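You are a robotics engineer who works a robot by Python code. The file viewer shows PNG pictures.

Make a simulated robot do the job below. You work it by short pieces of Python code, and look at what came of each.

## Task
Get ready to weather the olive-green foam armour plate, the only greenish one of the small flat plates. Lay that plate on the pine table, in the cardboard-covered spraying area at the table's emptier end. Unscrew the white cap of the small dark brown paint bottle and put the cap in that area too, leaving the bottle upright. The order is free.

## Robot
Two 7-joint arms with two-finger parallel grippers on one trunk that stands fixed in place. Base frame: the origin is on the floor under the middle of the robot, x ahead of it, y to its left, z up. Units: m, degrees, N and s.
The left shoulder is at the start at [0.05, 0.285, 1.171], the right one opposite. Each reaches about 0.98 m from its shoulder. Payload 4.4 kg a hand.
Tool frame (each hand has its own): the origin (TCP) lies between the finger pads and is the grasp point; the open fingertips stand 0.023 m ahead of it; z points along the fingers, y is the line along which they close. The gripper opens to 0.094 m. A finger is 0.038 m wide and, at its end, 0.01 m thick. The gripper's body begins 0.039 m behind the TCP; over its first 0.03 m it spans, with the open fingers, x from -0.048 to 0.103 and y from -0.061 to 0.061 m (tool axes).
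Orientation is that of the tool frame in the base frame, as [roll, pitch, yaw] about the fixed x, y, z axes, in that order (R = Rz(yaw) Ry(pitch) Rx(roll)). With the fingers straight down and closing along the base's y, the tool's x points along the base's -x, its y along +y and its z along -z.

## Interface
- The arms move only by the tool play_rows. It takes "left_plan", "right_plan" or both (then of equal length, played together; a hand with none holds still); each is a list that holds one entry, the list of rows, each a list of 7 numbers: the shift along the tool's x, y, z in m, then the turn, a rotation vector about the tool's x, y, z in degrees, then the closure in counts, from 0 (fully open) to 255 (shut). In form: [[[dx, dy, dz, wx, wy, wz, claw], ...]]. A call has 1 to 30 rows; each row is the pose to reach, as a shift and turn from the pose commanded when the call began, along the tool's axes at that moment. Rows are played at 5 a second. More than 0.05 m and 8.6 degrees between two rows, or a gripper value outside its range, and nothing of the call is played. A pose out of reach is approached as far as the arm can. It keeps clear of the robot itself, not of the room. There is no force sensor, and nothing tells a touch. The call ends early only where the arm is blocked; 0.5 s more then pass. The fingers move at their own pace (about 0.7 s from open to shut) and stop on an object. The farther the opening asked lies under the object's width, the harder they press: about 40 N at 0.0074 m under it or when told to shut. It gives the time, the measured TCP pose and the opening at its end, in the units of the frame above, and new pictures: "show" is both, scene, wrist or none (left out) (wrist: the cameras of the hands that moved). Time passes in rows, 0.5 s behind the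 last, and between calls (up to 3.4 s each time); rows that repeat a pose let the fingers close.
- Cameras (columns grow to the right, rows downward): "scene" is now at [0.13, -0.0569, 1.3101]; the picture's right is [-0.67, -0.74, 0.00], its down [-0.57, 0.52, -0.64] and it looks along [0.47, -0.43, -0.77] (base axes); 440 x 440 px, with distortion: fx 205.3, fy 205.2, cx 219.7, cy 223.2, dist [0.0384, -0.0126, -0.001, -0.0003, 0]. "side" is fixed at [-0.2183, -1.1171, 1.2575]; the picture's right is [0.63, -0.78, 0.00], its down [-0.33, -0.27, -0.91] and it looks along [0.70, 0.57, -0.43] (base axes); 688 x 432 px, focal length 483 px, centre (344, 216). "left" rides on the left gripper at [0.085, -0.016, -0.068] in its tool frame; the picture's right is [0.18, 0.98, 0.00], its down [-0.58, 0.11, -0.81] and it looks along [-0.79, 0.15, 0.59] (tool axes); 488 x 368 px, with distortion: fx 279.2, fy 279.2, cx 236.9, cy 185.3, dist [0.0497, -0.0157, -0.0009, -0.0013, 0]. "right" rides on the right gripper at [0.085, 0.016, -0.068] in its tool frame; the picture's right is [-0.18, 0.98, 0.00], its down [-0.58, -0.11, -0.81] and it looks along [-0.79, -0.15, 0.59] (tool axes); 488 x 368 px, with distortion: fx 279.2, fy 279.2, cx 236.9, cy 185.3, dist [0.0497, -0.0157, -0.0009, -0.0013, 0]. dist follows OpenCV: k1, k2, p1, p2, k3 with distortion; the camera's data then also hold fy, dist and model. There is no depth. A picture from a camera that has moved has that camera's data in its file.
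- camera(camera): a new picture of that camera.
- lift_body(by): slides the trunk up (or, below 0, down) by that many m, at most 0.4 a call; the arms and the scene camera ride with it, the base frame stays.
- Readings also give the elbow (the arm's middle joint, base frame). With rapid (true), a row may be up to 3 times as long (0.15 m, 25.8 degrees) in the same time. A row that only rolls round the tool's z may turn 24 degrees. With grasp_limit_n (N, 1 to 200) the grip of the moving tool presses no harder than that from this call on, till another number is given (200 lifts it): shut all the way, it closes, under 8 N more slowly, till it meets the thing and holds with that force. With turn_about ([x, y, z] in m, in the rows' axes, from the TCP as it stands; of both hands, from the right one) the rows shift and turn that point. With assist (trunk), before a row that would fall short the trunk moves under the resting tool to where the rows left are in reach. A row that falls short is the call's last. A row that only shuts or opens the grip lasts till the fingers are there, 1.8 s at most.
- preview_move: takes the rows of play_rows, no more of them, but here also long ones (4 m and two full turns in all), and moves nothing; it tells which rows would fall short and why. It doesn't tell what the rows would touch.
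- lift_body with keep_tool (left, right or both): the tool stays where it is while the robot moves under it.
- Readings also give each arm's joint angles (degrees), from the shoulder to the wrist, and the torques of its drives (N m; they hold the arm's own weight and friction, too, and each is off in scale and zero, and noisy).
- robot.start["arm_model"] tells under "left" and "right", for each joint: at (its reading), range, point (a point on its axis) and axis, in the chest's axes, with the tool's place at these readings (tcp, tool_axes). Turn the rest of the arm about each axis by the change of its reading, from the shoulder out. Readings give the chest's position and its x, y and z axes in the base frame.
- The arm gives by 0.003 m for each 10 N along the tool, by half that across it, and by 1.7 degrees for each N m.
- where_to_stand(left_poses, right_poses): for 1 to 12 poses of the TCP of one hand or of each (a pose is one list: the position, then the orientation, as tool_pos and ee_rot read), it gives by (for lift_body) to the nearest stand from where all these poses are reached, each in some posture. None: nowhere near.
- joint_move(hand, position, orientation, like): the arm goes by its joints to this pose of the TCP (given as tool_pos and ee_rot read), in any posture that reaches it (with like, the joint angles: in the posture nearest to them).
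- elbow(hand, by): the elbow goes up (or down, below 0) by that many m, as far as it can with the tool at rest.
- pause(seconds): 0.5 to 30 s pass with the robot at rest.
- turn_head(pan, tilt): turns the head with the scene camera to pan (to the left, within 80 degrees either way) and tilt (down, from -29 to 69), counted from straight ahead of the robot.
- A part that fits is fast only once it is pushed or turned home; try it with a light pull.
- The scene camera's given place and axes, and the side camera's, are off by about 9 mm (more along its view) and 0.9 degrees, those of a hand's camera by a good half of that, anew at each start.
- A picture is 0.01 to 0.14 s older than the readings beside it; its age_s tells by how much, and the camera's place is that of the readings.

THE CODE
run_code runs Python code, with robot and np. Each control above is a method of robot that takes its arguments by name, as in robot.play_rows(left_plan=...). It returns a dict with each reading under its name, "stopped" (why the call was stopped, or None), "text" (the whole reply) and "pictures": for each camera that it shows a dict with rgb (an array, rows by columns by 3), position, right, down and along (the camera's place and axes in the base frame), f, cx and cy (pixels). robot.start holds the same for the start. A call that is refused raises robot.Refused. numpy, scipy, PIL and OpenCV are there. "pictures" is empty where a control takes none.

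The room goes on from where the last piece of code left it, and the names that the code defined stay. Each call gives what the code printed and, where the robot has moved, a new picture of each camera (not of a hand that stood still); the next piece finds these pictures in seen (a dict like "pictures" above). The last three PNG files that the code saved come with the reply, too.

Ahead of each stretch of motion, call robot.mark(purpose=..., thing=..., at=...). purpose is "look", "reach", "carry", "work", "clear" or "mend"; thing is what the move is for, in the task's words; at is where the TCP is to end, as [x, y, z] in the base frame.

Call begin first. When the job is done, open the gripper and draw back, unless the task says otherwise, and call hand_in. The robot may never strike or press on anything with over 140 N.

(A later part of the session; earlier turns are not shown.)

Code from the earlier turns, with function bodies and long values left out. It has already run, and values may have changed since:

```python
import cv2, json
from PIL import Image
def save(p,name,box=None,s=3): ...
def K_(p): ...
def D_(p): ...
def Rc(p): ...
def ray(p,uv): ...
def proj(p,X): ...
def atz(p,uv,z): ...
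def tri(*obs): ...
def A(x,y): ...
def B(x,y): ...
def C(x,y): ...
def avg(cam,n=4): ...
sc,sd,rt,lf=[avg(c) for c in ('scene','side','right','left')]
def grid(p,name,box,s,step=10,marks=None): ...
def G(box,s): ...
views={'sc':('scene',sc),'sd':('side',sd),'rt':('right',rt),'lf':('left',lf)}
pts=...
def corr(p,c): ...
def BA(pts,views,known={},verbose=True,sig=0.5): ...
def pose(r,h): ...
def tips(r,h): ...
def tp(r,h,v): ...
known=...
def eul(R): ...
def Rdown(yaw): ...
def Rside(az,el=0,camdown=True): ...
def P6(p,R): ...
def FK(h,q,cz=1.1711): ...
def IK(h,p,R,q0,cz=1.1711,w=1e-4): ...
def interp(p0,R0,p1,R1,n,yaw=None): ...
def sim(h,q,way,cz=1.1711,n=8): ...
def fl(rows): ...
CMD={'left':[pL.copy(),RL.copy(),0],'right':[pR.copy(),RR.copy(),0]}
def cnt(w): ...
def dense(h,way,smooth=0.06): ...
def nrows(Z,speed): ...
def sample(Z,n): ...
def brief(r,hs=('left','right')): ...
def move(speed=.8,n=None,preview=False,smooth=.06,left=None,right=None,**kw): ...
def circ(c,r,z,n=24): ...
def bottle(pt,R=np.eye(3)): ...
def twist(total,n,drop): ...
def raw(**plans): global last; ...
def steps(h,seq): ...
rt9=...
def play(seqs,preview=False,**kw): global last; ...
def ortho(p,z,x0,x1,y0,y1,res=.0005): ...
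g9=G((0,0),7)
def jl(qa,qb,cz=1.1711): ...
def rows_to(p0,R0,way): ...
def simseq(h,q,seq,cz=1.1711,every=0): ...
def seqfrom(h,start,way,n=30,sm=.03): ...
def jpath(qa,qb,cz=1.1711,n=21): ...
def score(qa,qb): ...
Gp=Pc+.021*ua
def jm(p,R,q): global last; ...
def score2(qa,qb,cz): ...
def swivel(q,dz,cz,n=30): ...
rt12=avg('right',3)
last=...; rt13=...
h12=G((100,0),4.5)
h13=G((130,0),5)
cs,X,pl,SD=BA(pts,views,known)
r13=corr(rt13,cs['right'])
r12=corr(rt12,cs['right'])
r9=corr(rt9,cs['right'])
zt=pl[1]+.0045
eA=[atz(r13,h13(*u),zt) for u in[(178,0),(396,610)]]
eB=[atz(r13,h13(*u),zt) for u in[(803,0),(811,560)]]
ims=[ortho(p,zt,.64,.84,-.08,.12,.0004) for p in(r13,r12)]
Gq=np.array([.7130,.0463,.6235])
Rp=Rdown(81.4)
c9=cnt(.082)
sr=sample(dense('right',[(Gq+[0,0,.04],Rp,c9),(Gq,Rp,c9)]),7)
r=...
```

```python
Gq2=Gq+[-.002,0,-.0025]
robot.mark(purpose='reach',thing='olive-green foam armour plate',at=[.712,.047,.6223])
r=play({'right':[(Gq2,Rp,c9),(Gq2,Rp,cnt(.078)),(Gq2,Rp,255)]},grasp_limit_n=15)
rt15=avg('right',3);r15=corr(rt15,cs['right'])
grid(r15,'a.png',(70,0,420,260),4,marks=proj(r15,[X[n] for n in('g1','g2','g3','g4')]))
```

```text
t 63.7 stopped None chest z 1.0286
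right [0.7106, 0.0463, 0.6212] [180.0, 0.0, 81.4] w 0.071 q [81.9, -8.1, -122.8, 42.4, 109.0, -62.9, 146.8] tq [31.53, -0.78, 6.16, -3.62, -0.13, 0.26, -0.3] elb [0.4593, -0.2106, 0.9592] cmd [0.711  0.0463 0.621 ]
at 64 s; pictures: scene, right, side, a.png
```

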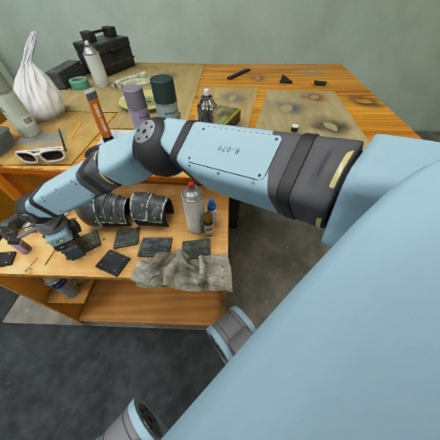

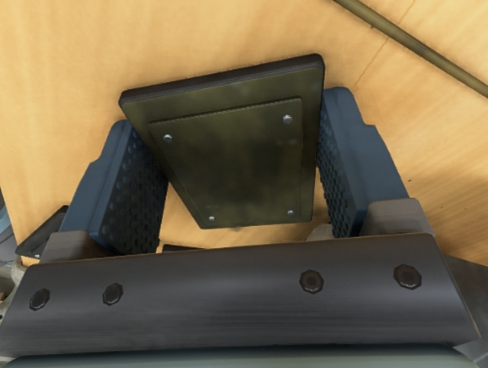

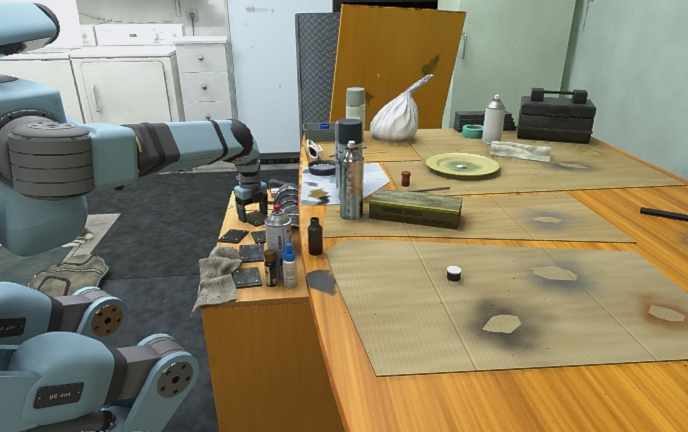

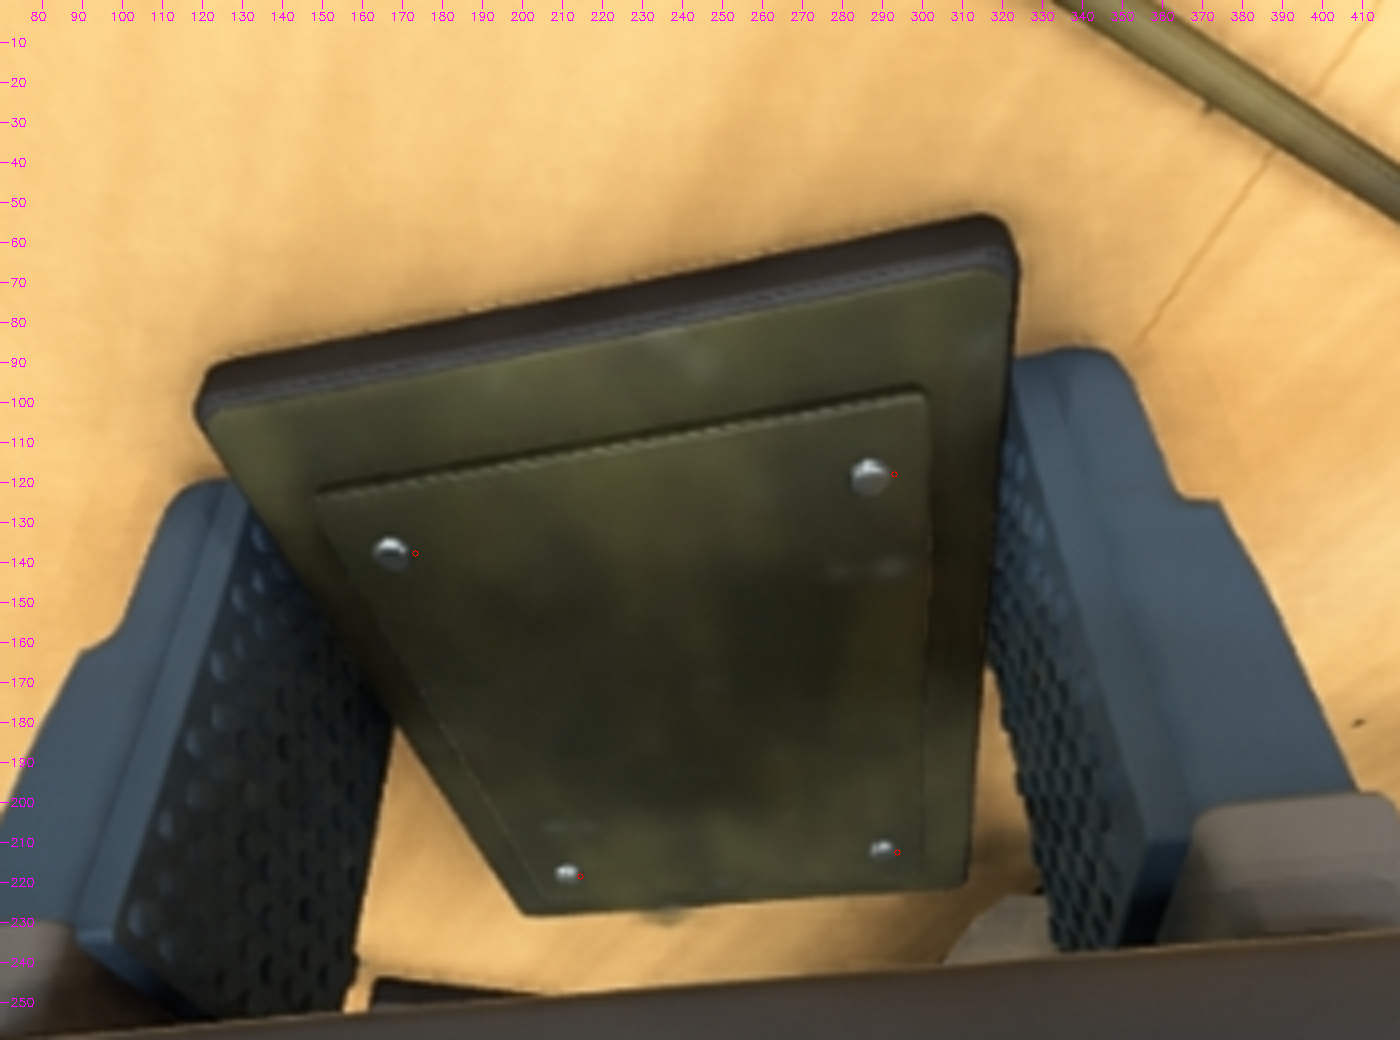

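```python
pg2=CMD['right'][0].copy();Pl=np.array([.503,-.897,.802]);R45=Rdown(45)
w1=[(pg2+[-.002,.003,.015],Rp,255),(pg2+[-.02,.012,.08],Rp,255)]
w2=[([.62,0.0,.85],Rdown(80),255),([.46,-.25,.95],Rdown(70),255),([.41,-.52,.96],Rdown(58),255),([.49,-.87,.88],R45,255),(Pl+[0,0,.04],R45,255),(Pl,R45,255)]
s1=sample(dense('right',w1,.1),5)
k=list(CMD['right']);CMD['right']=[s1[-1][0],Rp,255];s2=sample(dense('right',w2,.03),30);print(steps('right',s2));CMD['right']=k
play({'right':s1[-1:]+s2[1:]},preview=True)
simseq('right',last['right_joint angles'],s1+s2,last['chest position'][2],every=2)
```

```text
(np.float64(0.0543), np.float64(2.37))
30 rows: every row is in reach
    [0.71  0.048 0.63 ] q [  83.   -8. -123.   44.  109.  -63.  148.] elbow [ 0.46 -0.21  0.97] 0.0
    [0.699 0.054 0.672] q [  88.   -6. -122.   51.  110.  -64.  152.] elbow [ 0.47 -0.22  1.  ] 0.0
    [0.691 0.058 0.701] q [  91.   -5. -121.   55.  110.  -65.  154.] elbow [ 0.47 -0.23  1.02] 0.0
    [0.685 0.053 0.713] q [  93.   -4. -121.   58.  110.  -65.  155.] elbow [ 0.47 -0.24  1.04] 0.0
    [0.668 0.039 0.75 ] q [  97.    0. -121.   67.  110.  -66.  159.] elbow [ 0.47 -0.27  1.07] 0.0
    [0.638 0.014 0.81 ] q [ 104.    6. -119.   78.  111.  -67.  164.] elbow [ 0.46 -0.31  1.12] 0.0
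    [ 0.592 -0.044  0.867] q [ 112.   16. -119.   93.  112.  -67.  169.] elbow [ 0.43 -0.38  1.18] 0.0
    [ 0.537 -0.13   0.902] q [ 123.   27. -126.  108.  115.  -64.  172.] elbow [ 0.38 -0.46  1.23] 0.0
    [ 0.482 -0.217  0.936] q [ 134.   39. -132.  120.  115.  -66.  172.] elbow [ 0.3  -0.54  1.25] 0.0
    [ 0.448 -0.316  0.952] q [ 143.   55. -139.  126.  112.  -74.  168.] elbow [ 0.21 -0.62  1.22] 0.0
    [ 0.428 -0.422  0.956] q [ 152.   73. -145.  125.  106.  -87.  161.] elbow [ 0.13 -0.68  1.14] 0.0
    [ 0.416 -0.528  0.955] q [ 157.   91. -143.  119.   96. -102.  152.] elbow [ 0.07 -0.71  1.03] 0.0
    [ 0.436 -0.632  0.934] q [ 156.   95. -143.  107.   89. -104.  140.] elbow [ 0.05 -0.7   1.  ] 0.0
    [ 0.459 -0.735  0.911] q [ 154.   92. -146.   90.   88.  -98.  129.] elbow [ 0.06 -0.71  1.02] 0.0
    [ 0.481 -0.829  0.888] q [ 142.   83. -147.   70.   97.  -87.  118.] elbow [ 0.1  -0.7   1.07] 0.0
    [ 0.496 -0.881  0.852] q [ 127.   76. -146.   55.  109.  -79.  108.] elbow [ 0.15 -0.69  1.09] 0.0
    [ 0.502 -0.895  0.815] q [ 118.   73. -145.   50.  115.  -74.  105.] elbow [ 0.18 -0.68  1.08] 0.0
    [ 0.503 -0.897  0.802] q [ 115.   72. -145.   49.  117.  -73.  104.] elbow [ 0.18 -0.68  1.07] 0.0
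at 64 s; pictures: scene, side
```

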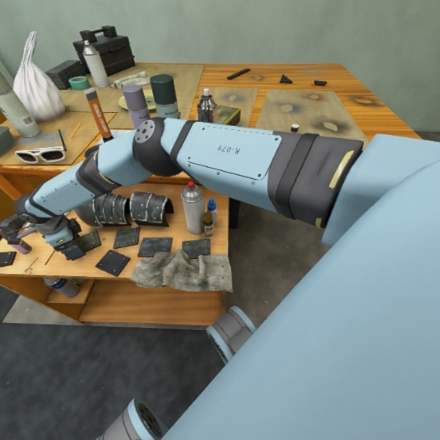

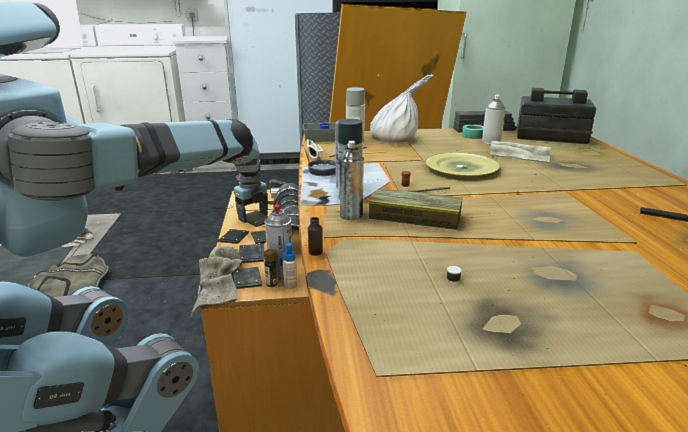

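```python
robot.mark(purpose='carry',thing='olive-green foam armour plate',at=[float(v) for v in Pl])
w1=[(pg2+[-.002,.003,.015],Rp,255),(pg2+[-.02,.012,.08],Rp,255),([.655,.03,.79],Rdown(83),255)]
r=move(right=w1,n=9,smooth=.06)
rt16=avg('right',2);grid(rt16,'a.png',(70,0,420,260),3)
w2=[([.57,-.08,.90],Rdown(88),255),([.46,-.26,.95],Rdown(88),255),([.415,-.52,.955],Rdown(72),255),([.495,-.87,.88],R45,255),(Pl+[0,0,.045],R45,255),(Pl+[0,0,.012],R45,255)]
s2=sample(dense('right',w2,.03),30);print(steps('right',s2))
play({'right':s2},preview=True);simseq('right',last['right_joint angles'],s2,last['chest position'][2],every=4)
```

```text
t 66.1 stopped None chest z 1.0285
right [0.6554, 0.0307, 0.7898] [-179.9, 0.0, 83.0] w 0.071 q [101.1, 3.0, -119.0, 72.1, 110.8, -67.3, 159.0] tq [30.29, 0.79, 9.11, -4.19, -0.12, 0.34, -0.22] elb [0.4631, -0.2885, 1.098] cmd [0.655 0.03  0.79 ]
(np.float64(0.0489), np.float64(3.6))
30 rows: every row is in reach
    [0.653 0.028 0.792] q [ 101.    3. -119.   73.  111.  -67.  159.] elbow [ 0.46 -0.29  1.1 ] 0.0
    [ 0.616 -0.021  0.841] q [ 108.   12. -119.   86.  111.  -68.  161.] elbow [ 0.45 -0.35  1.15] 0.0
    [ 0.529 -0.146  0.918] q [ 120.   32. -119.  110.  111.  -71.  160.] elbow [ 0.37 -0.49  1.2 ] 0.0
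    [ 0.45  -0.318  0.951] q [ 132.   61. -125.  126.  107.  -81.  153.] elbow [ 0.22 -0.64  1.17] 0.0
    [ 0.42  -0.51   0.953] q [ 139.   88. -126.  121.   98. -100.  140.] elbow [ 0.08 -0.7   1.04] 0.0
    [ 0.455 -0.697  0.917] q [ 137.   92. -128.   96.   89.  -98.  126.] elbow [ 0.06 -0.71  1.02] 0.0
    [ 0.493 -0.86   0.875] q [ 125.   80. -134.   61.   99.  -85.  112.] elbow [ 0.13 -0.7   1.07] 0.0
    [ 0.503 -0.896  0.817] q [ 112.   74. -134.   49.  110.  -77.  105.] elbow [ 0.17 -0.69  1.06] 0.0
    [ 0.503 -0.897  0.814] q [ 112.   74. -134.   49.  110.  -77.  105.] elbow [ 0.17 -0.69  1.06] 0.0
at 66 s; pictures: scene, right, side, a.png
```

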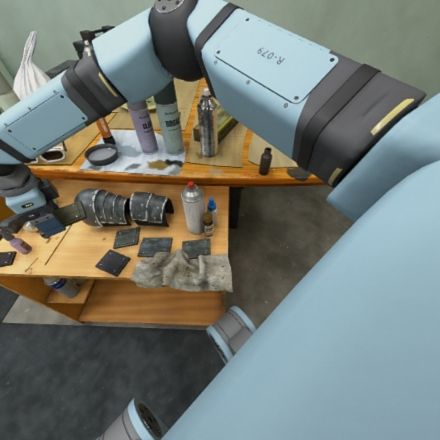

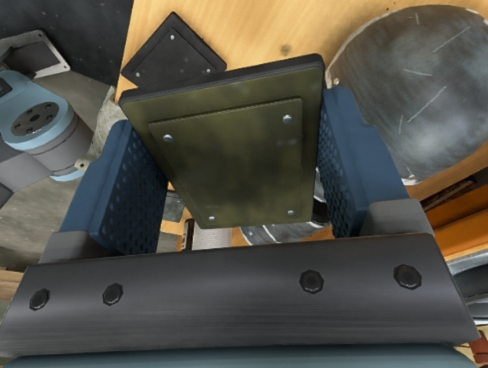

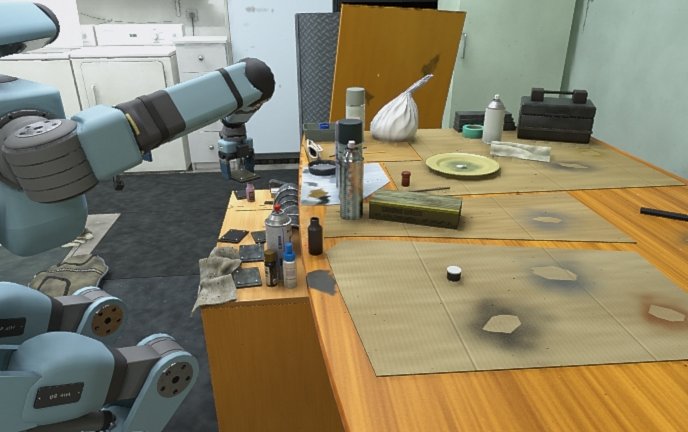

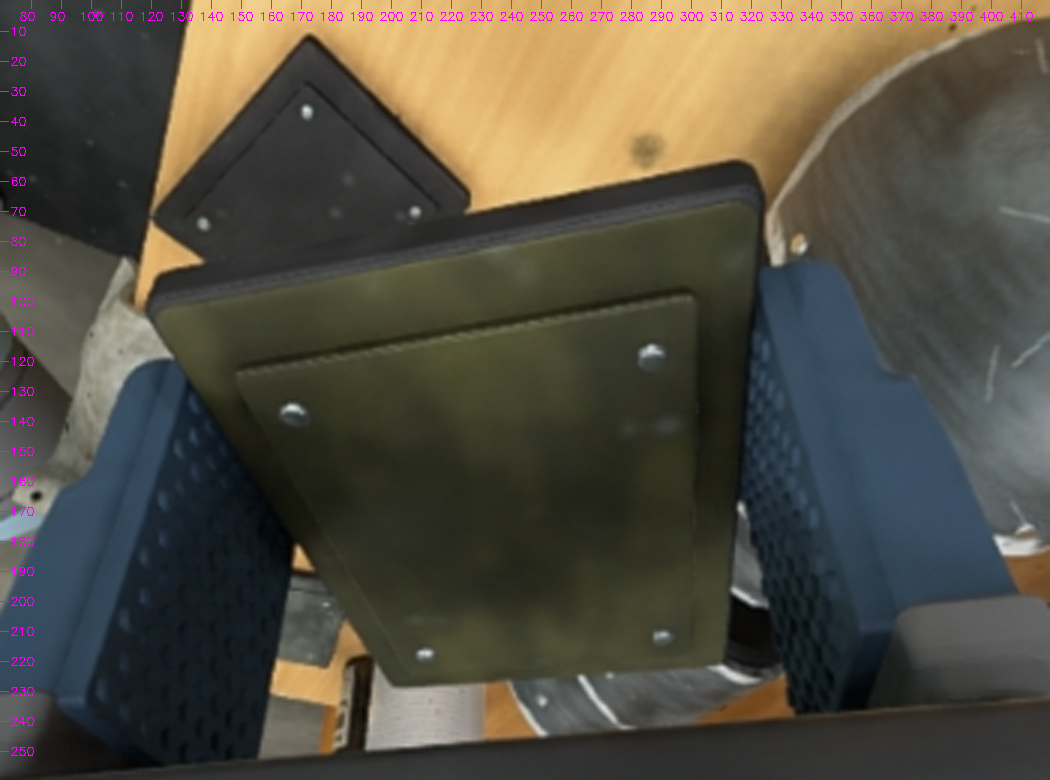

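```python
w2[-1]=(Pl+[0,0,.0005],R45,255)
s2=sample(dense('right',w2,.03),30);st_=steps('right',s2);print(st_)
if st_[0]<.05 and 'every row' in play({'right':s2},preview=True)['text']:
    r=play({'right':s2})
    rt17=avg('right',2);grid(rt17,'a.png',(70,0,420,260),3)
    sd17=avg('side');u=proj(corr(sd17,cs['side']),[Pl[0],Pl[1],.79])[0].astype(int)
    grid(sd17,'b.png',(u[0]-70,u[1]-60,u[0]+70,u[1]+50),8)
```

```text
(np.float64(0.0494), np.float64(3.63))
30 rows: every row is in reach
t 72.6 stopped None chest z 1.0288
right [0.5021, -0.8956, 0.8013] [-179.8, -0.1, 45.2] w 0.071 q [100.6, 75.6, -118.8, 48.5, 104.5, -78.3, 105.5] tq [15.88, -5.64, 7.93, -2.5, -0.07, 0.29, -0.43] elb [0.1703, -0.6885, 1.0417] cmd [ 0.503  -0.897   0.8025]
at 73 s; pictures: scene, right, side, a.png, b.png
```

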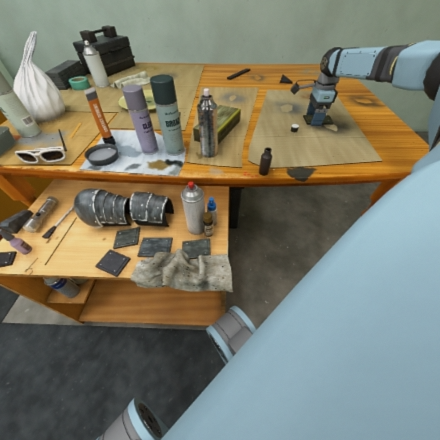

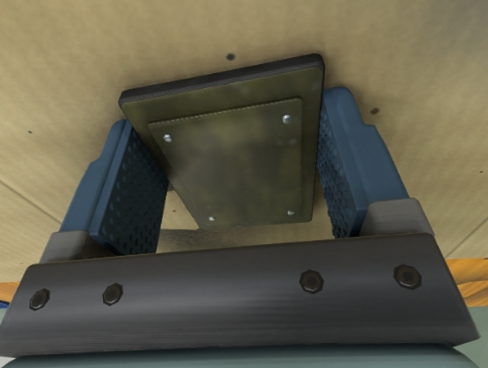

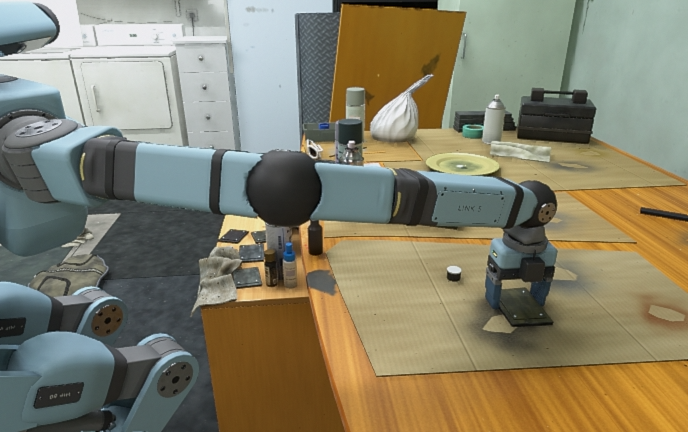

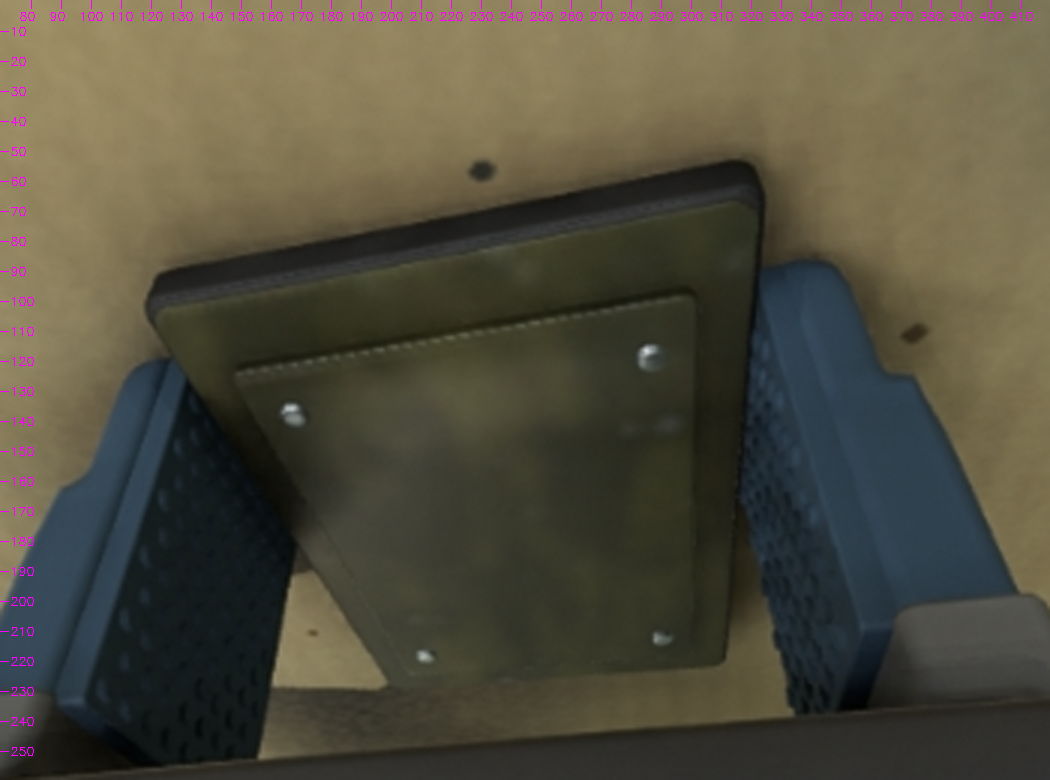

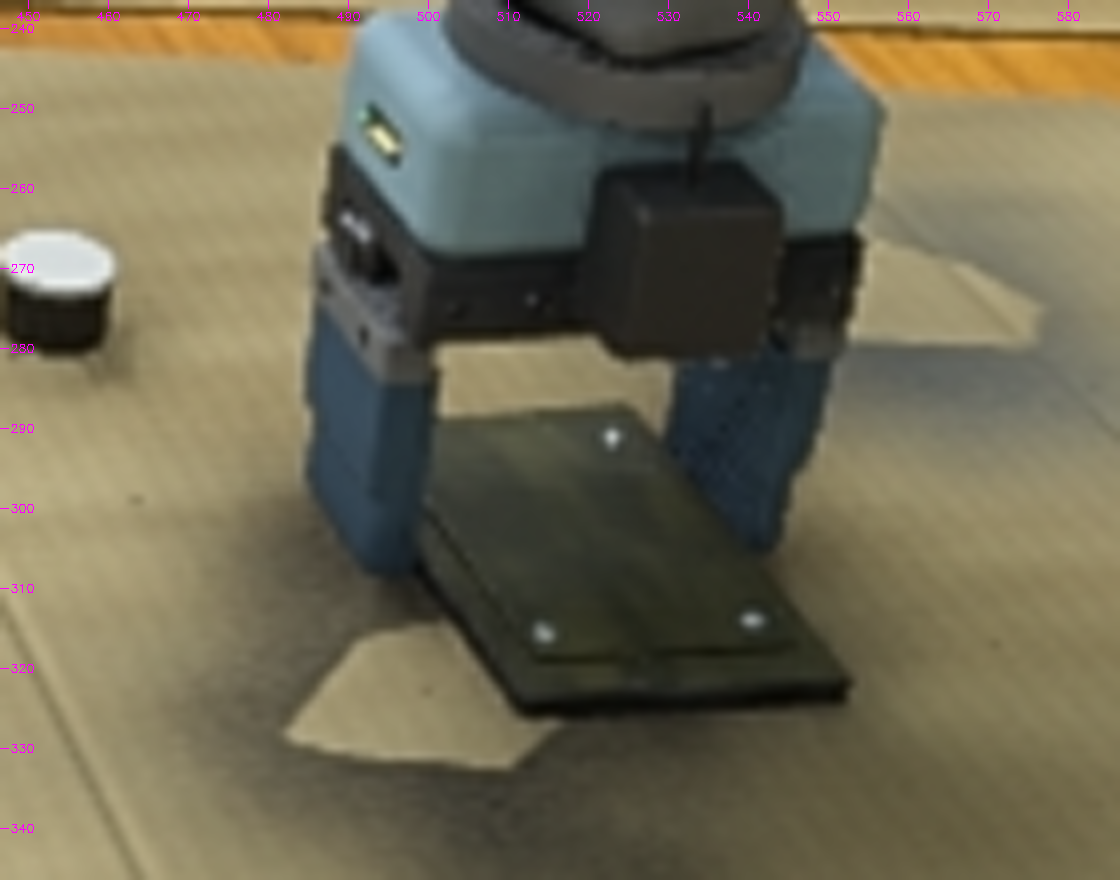

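```python
pp=CMD['right'][0].copy();pp[2]-=.0007
End=np.array([.43,-.80,.98])
k=list(CMD['right']);CMD['right']=[pp,R45,0]
s3=[(pp,R45,cnt(.088))]+sample(dense('right',[(pp+[0,0,.07],R45,0),(End,R45,0)],.08),9);CMD['right']=k
if 'every row' in play({'right':s3},preview=True)['text']:
    robot.mark(purpose='clear',thing='olive-green foam armour plate',at=[float(v) for v in End])
    r=play({'right':s3});brief(r,['left'])
    sdE=avg('side');scE=avg('scene')
    grid(sdE,'a.png',(180,100,688,400),2.7,40)
    grid(scE,'b.png',(0,40,420,320),3.3,40)
    d=np.abs(sdE['rgb'].astype(int)-sd['rgb'].astype(int)).max(2)
    Image.fromarray(cv2.resize(np.clip(d*3,0,255).astype(np.uint8),None,fx=2,fy=2)).save('c.png')
```

```text
10 rows: every row is in reach
t 75.3 stopped None chest z 1.0288
right [0.4308, -0.7999, 0.9803] [179.8, 0.1, 45.1] w 0.0941 q [120.3, 91.7, -103.3, 80.9, 86.2, -106.6, 123.6] tq [10.87, -13.86, 10.57, 0.8, 0.0, 0.16, -0.37] elb [0.0579, -0.7027, 1.0267] cmd [ 0.43 -0.8   0.98]
t 75.3 stopped None chest z 1.0288
left [0.4194, 0.1888, 0.8534] [-37.0, 89.9, -122.1] w 0.0601 q [92.0, 67.3, -122.5, 126.9, -152.3, -32.4, -141.3] tq [14.62, -0.29, 8.67, 2.49, 0.4, -1.07, 0.03] elb [0.2293, 0.6662, 1.022] cmd [0.42 0.19 0.85]
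at 75 s; pictures: scene, right, side, a.png, b.png, c.png
```

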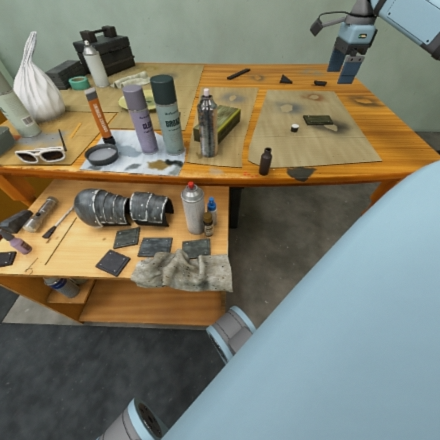

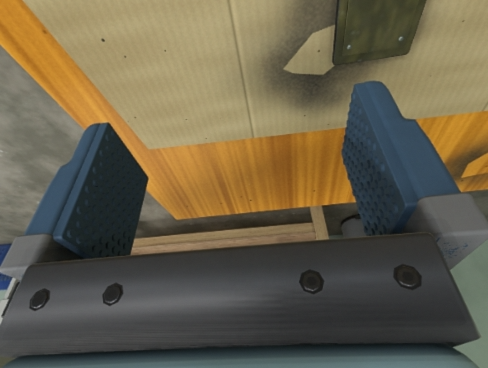

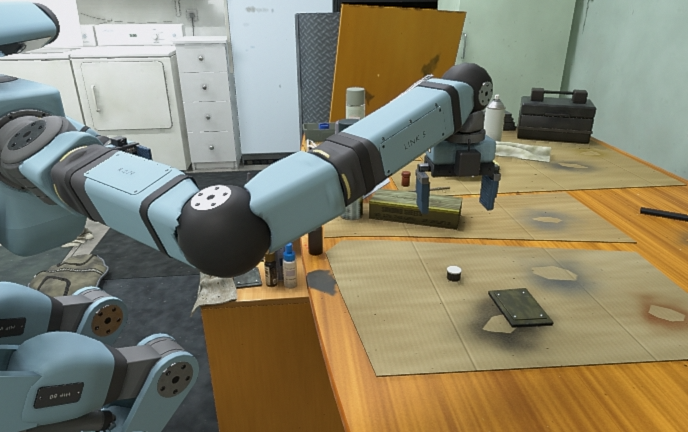

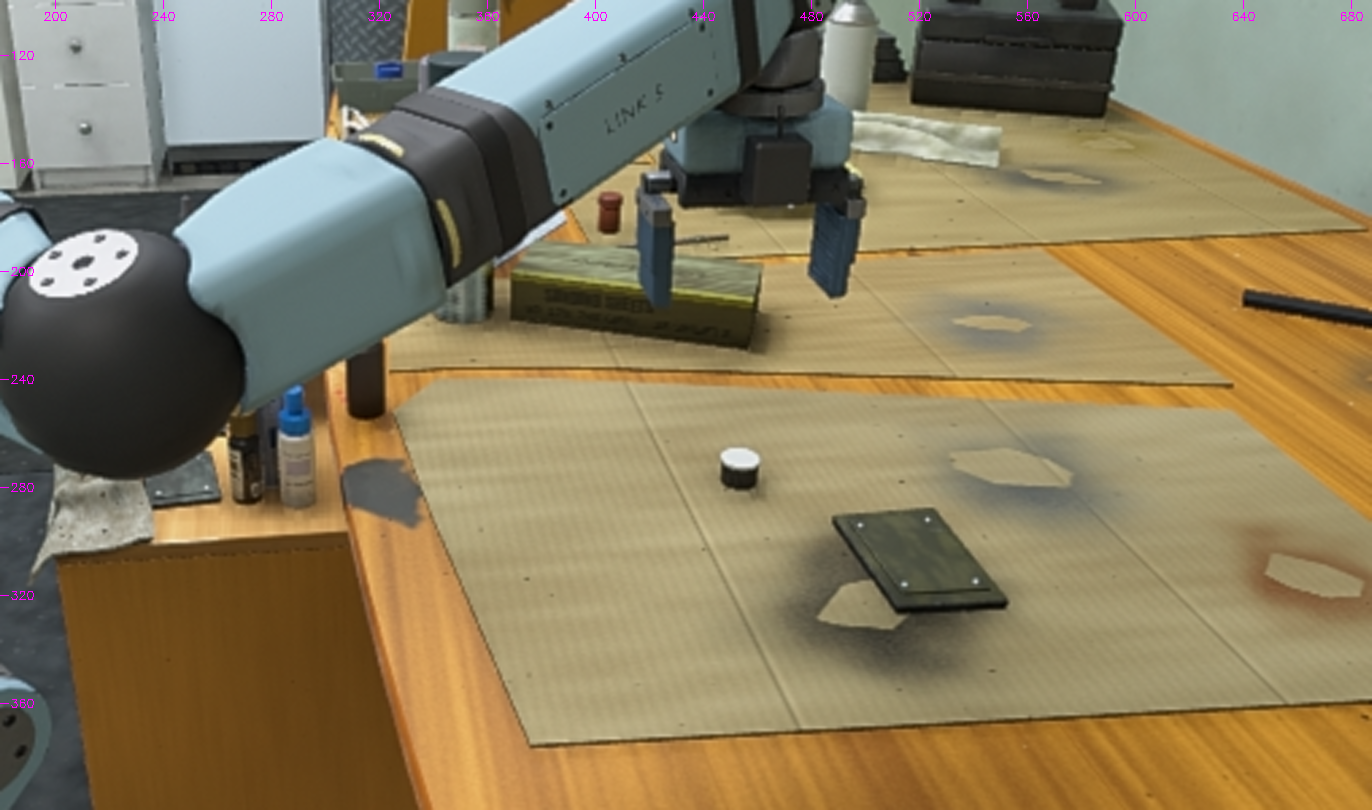

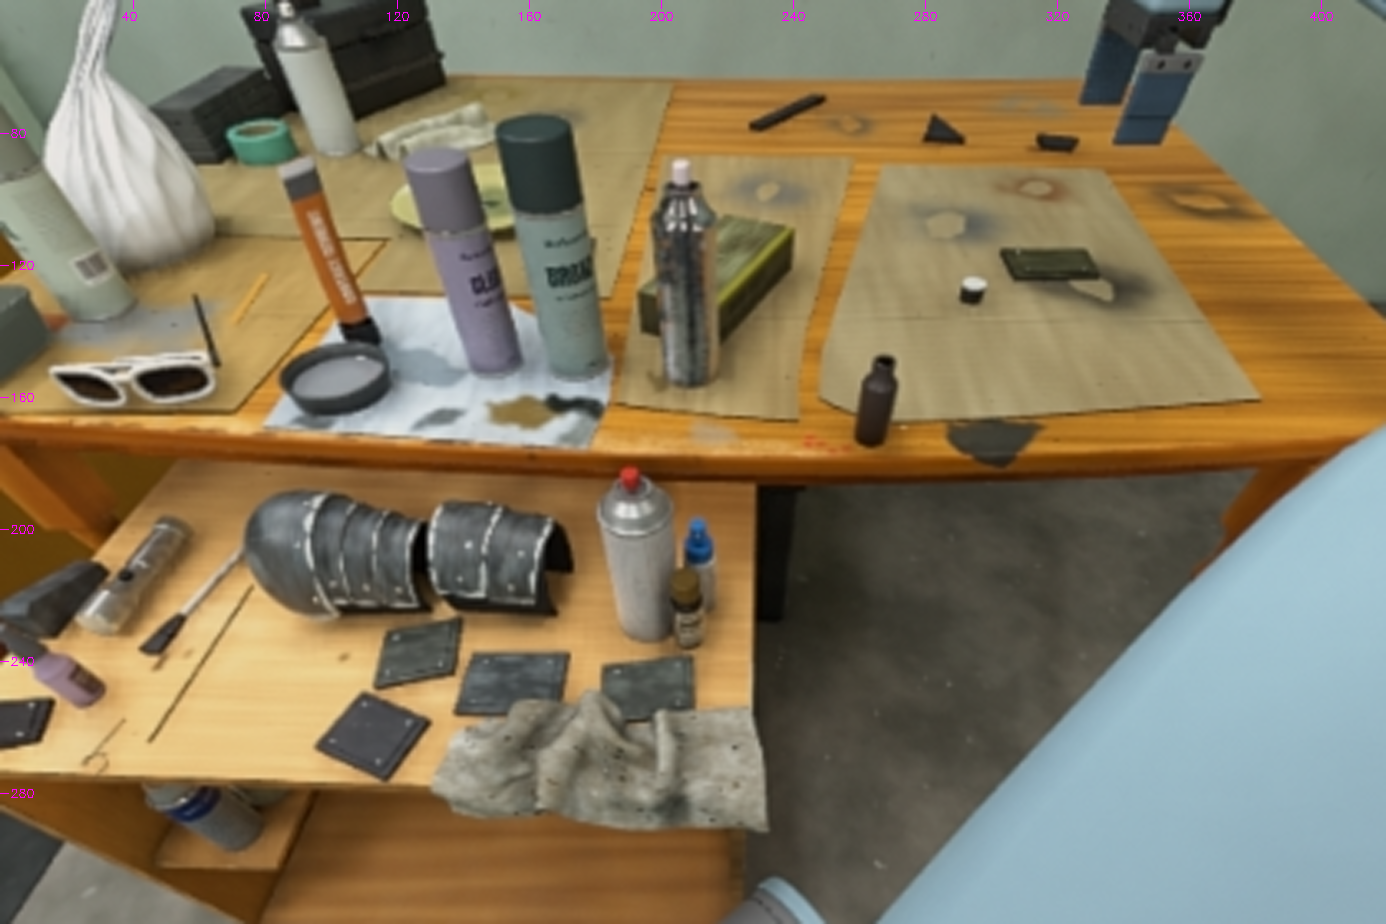

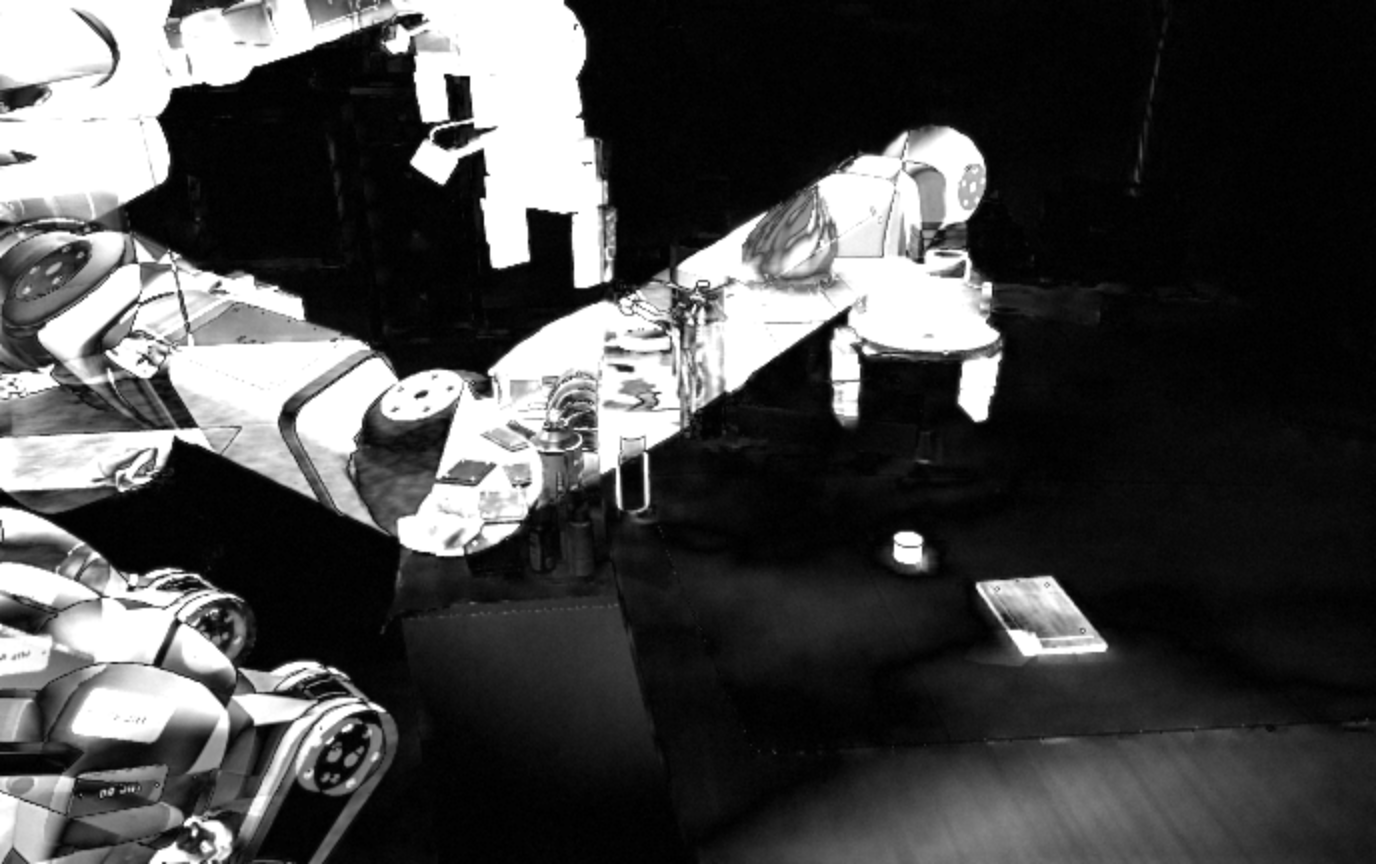

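Request:
hand_in()

```text
Handed in.
```

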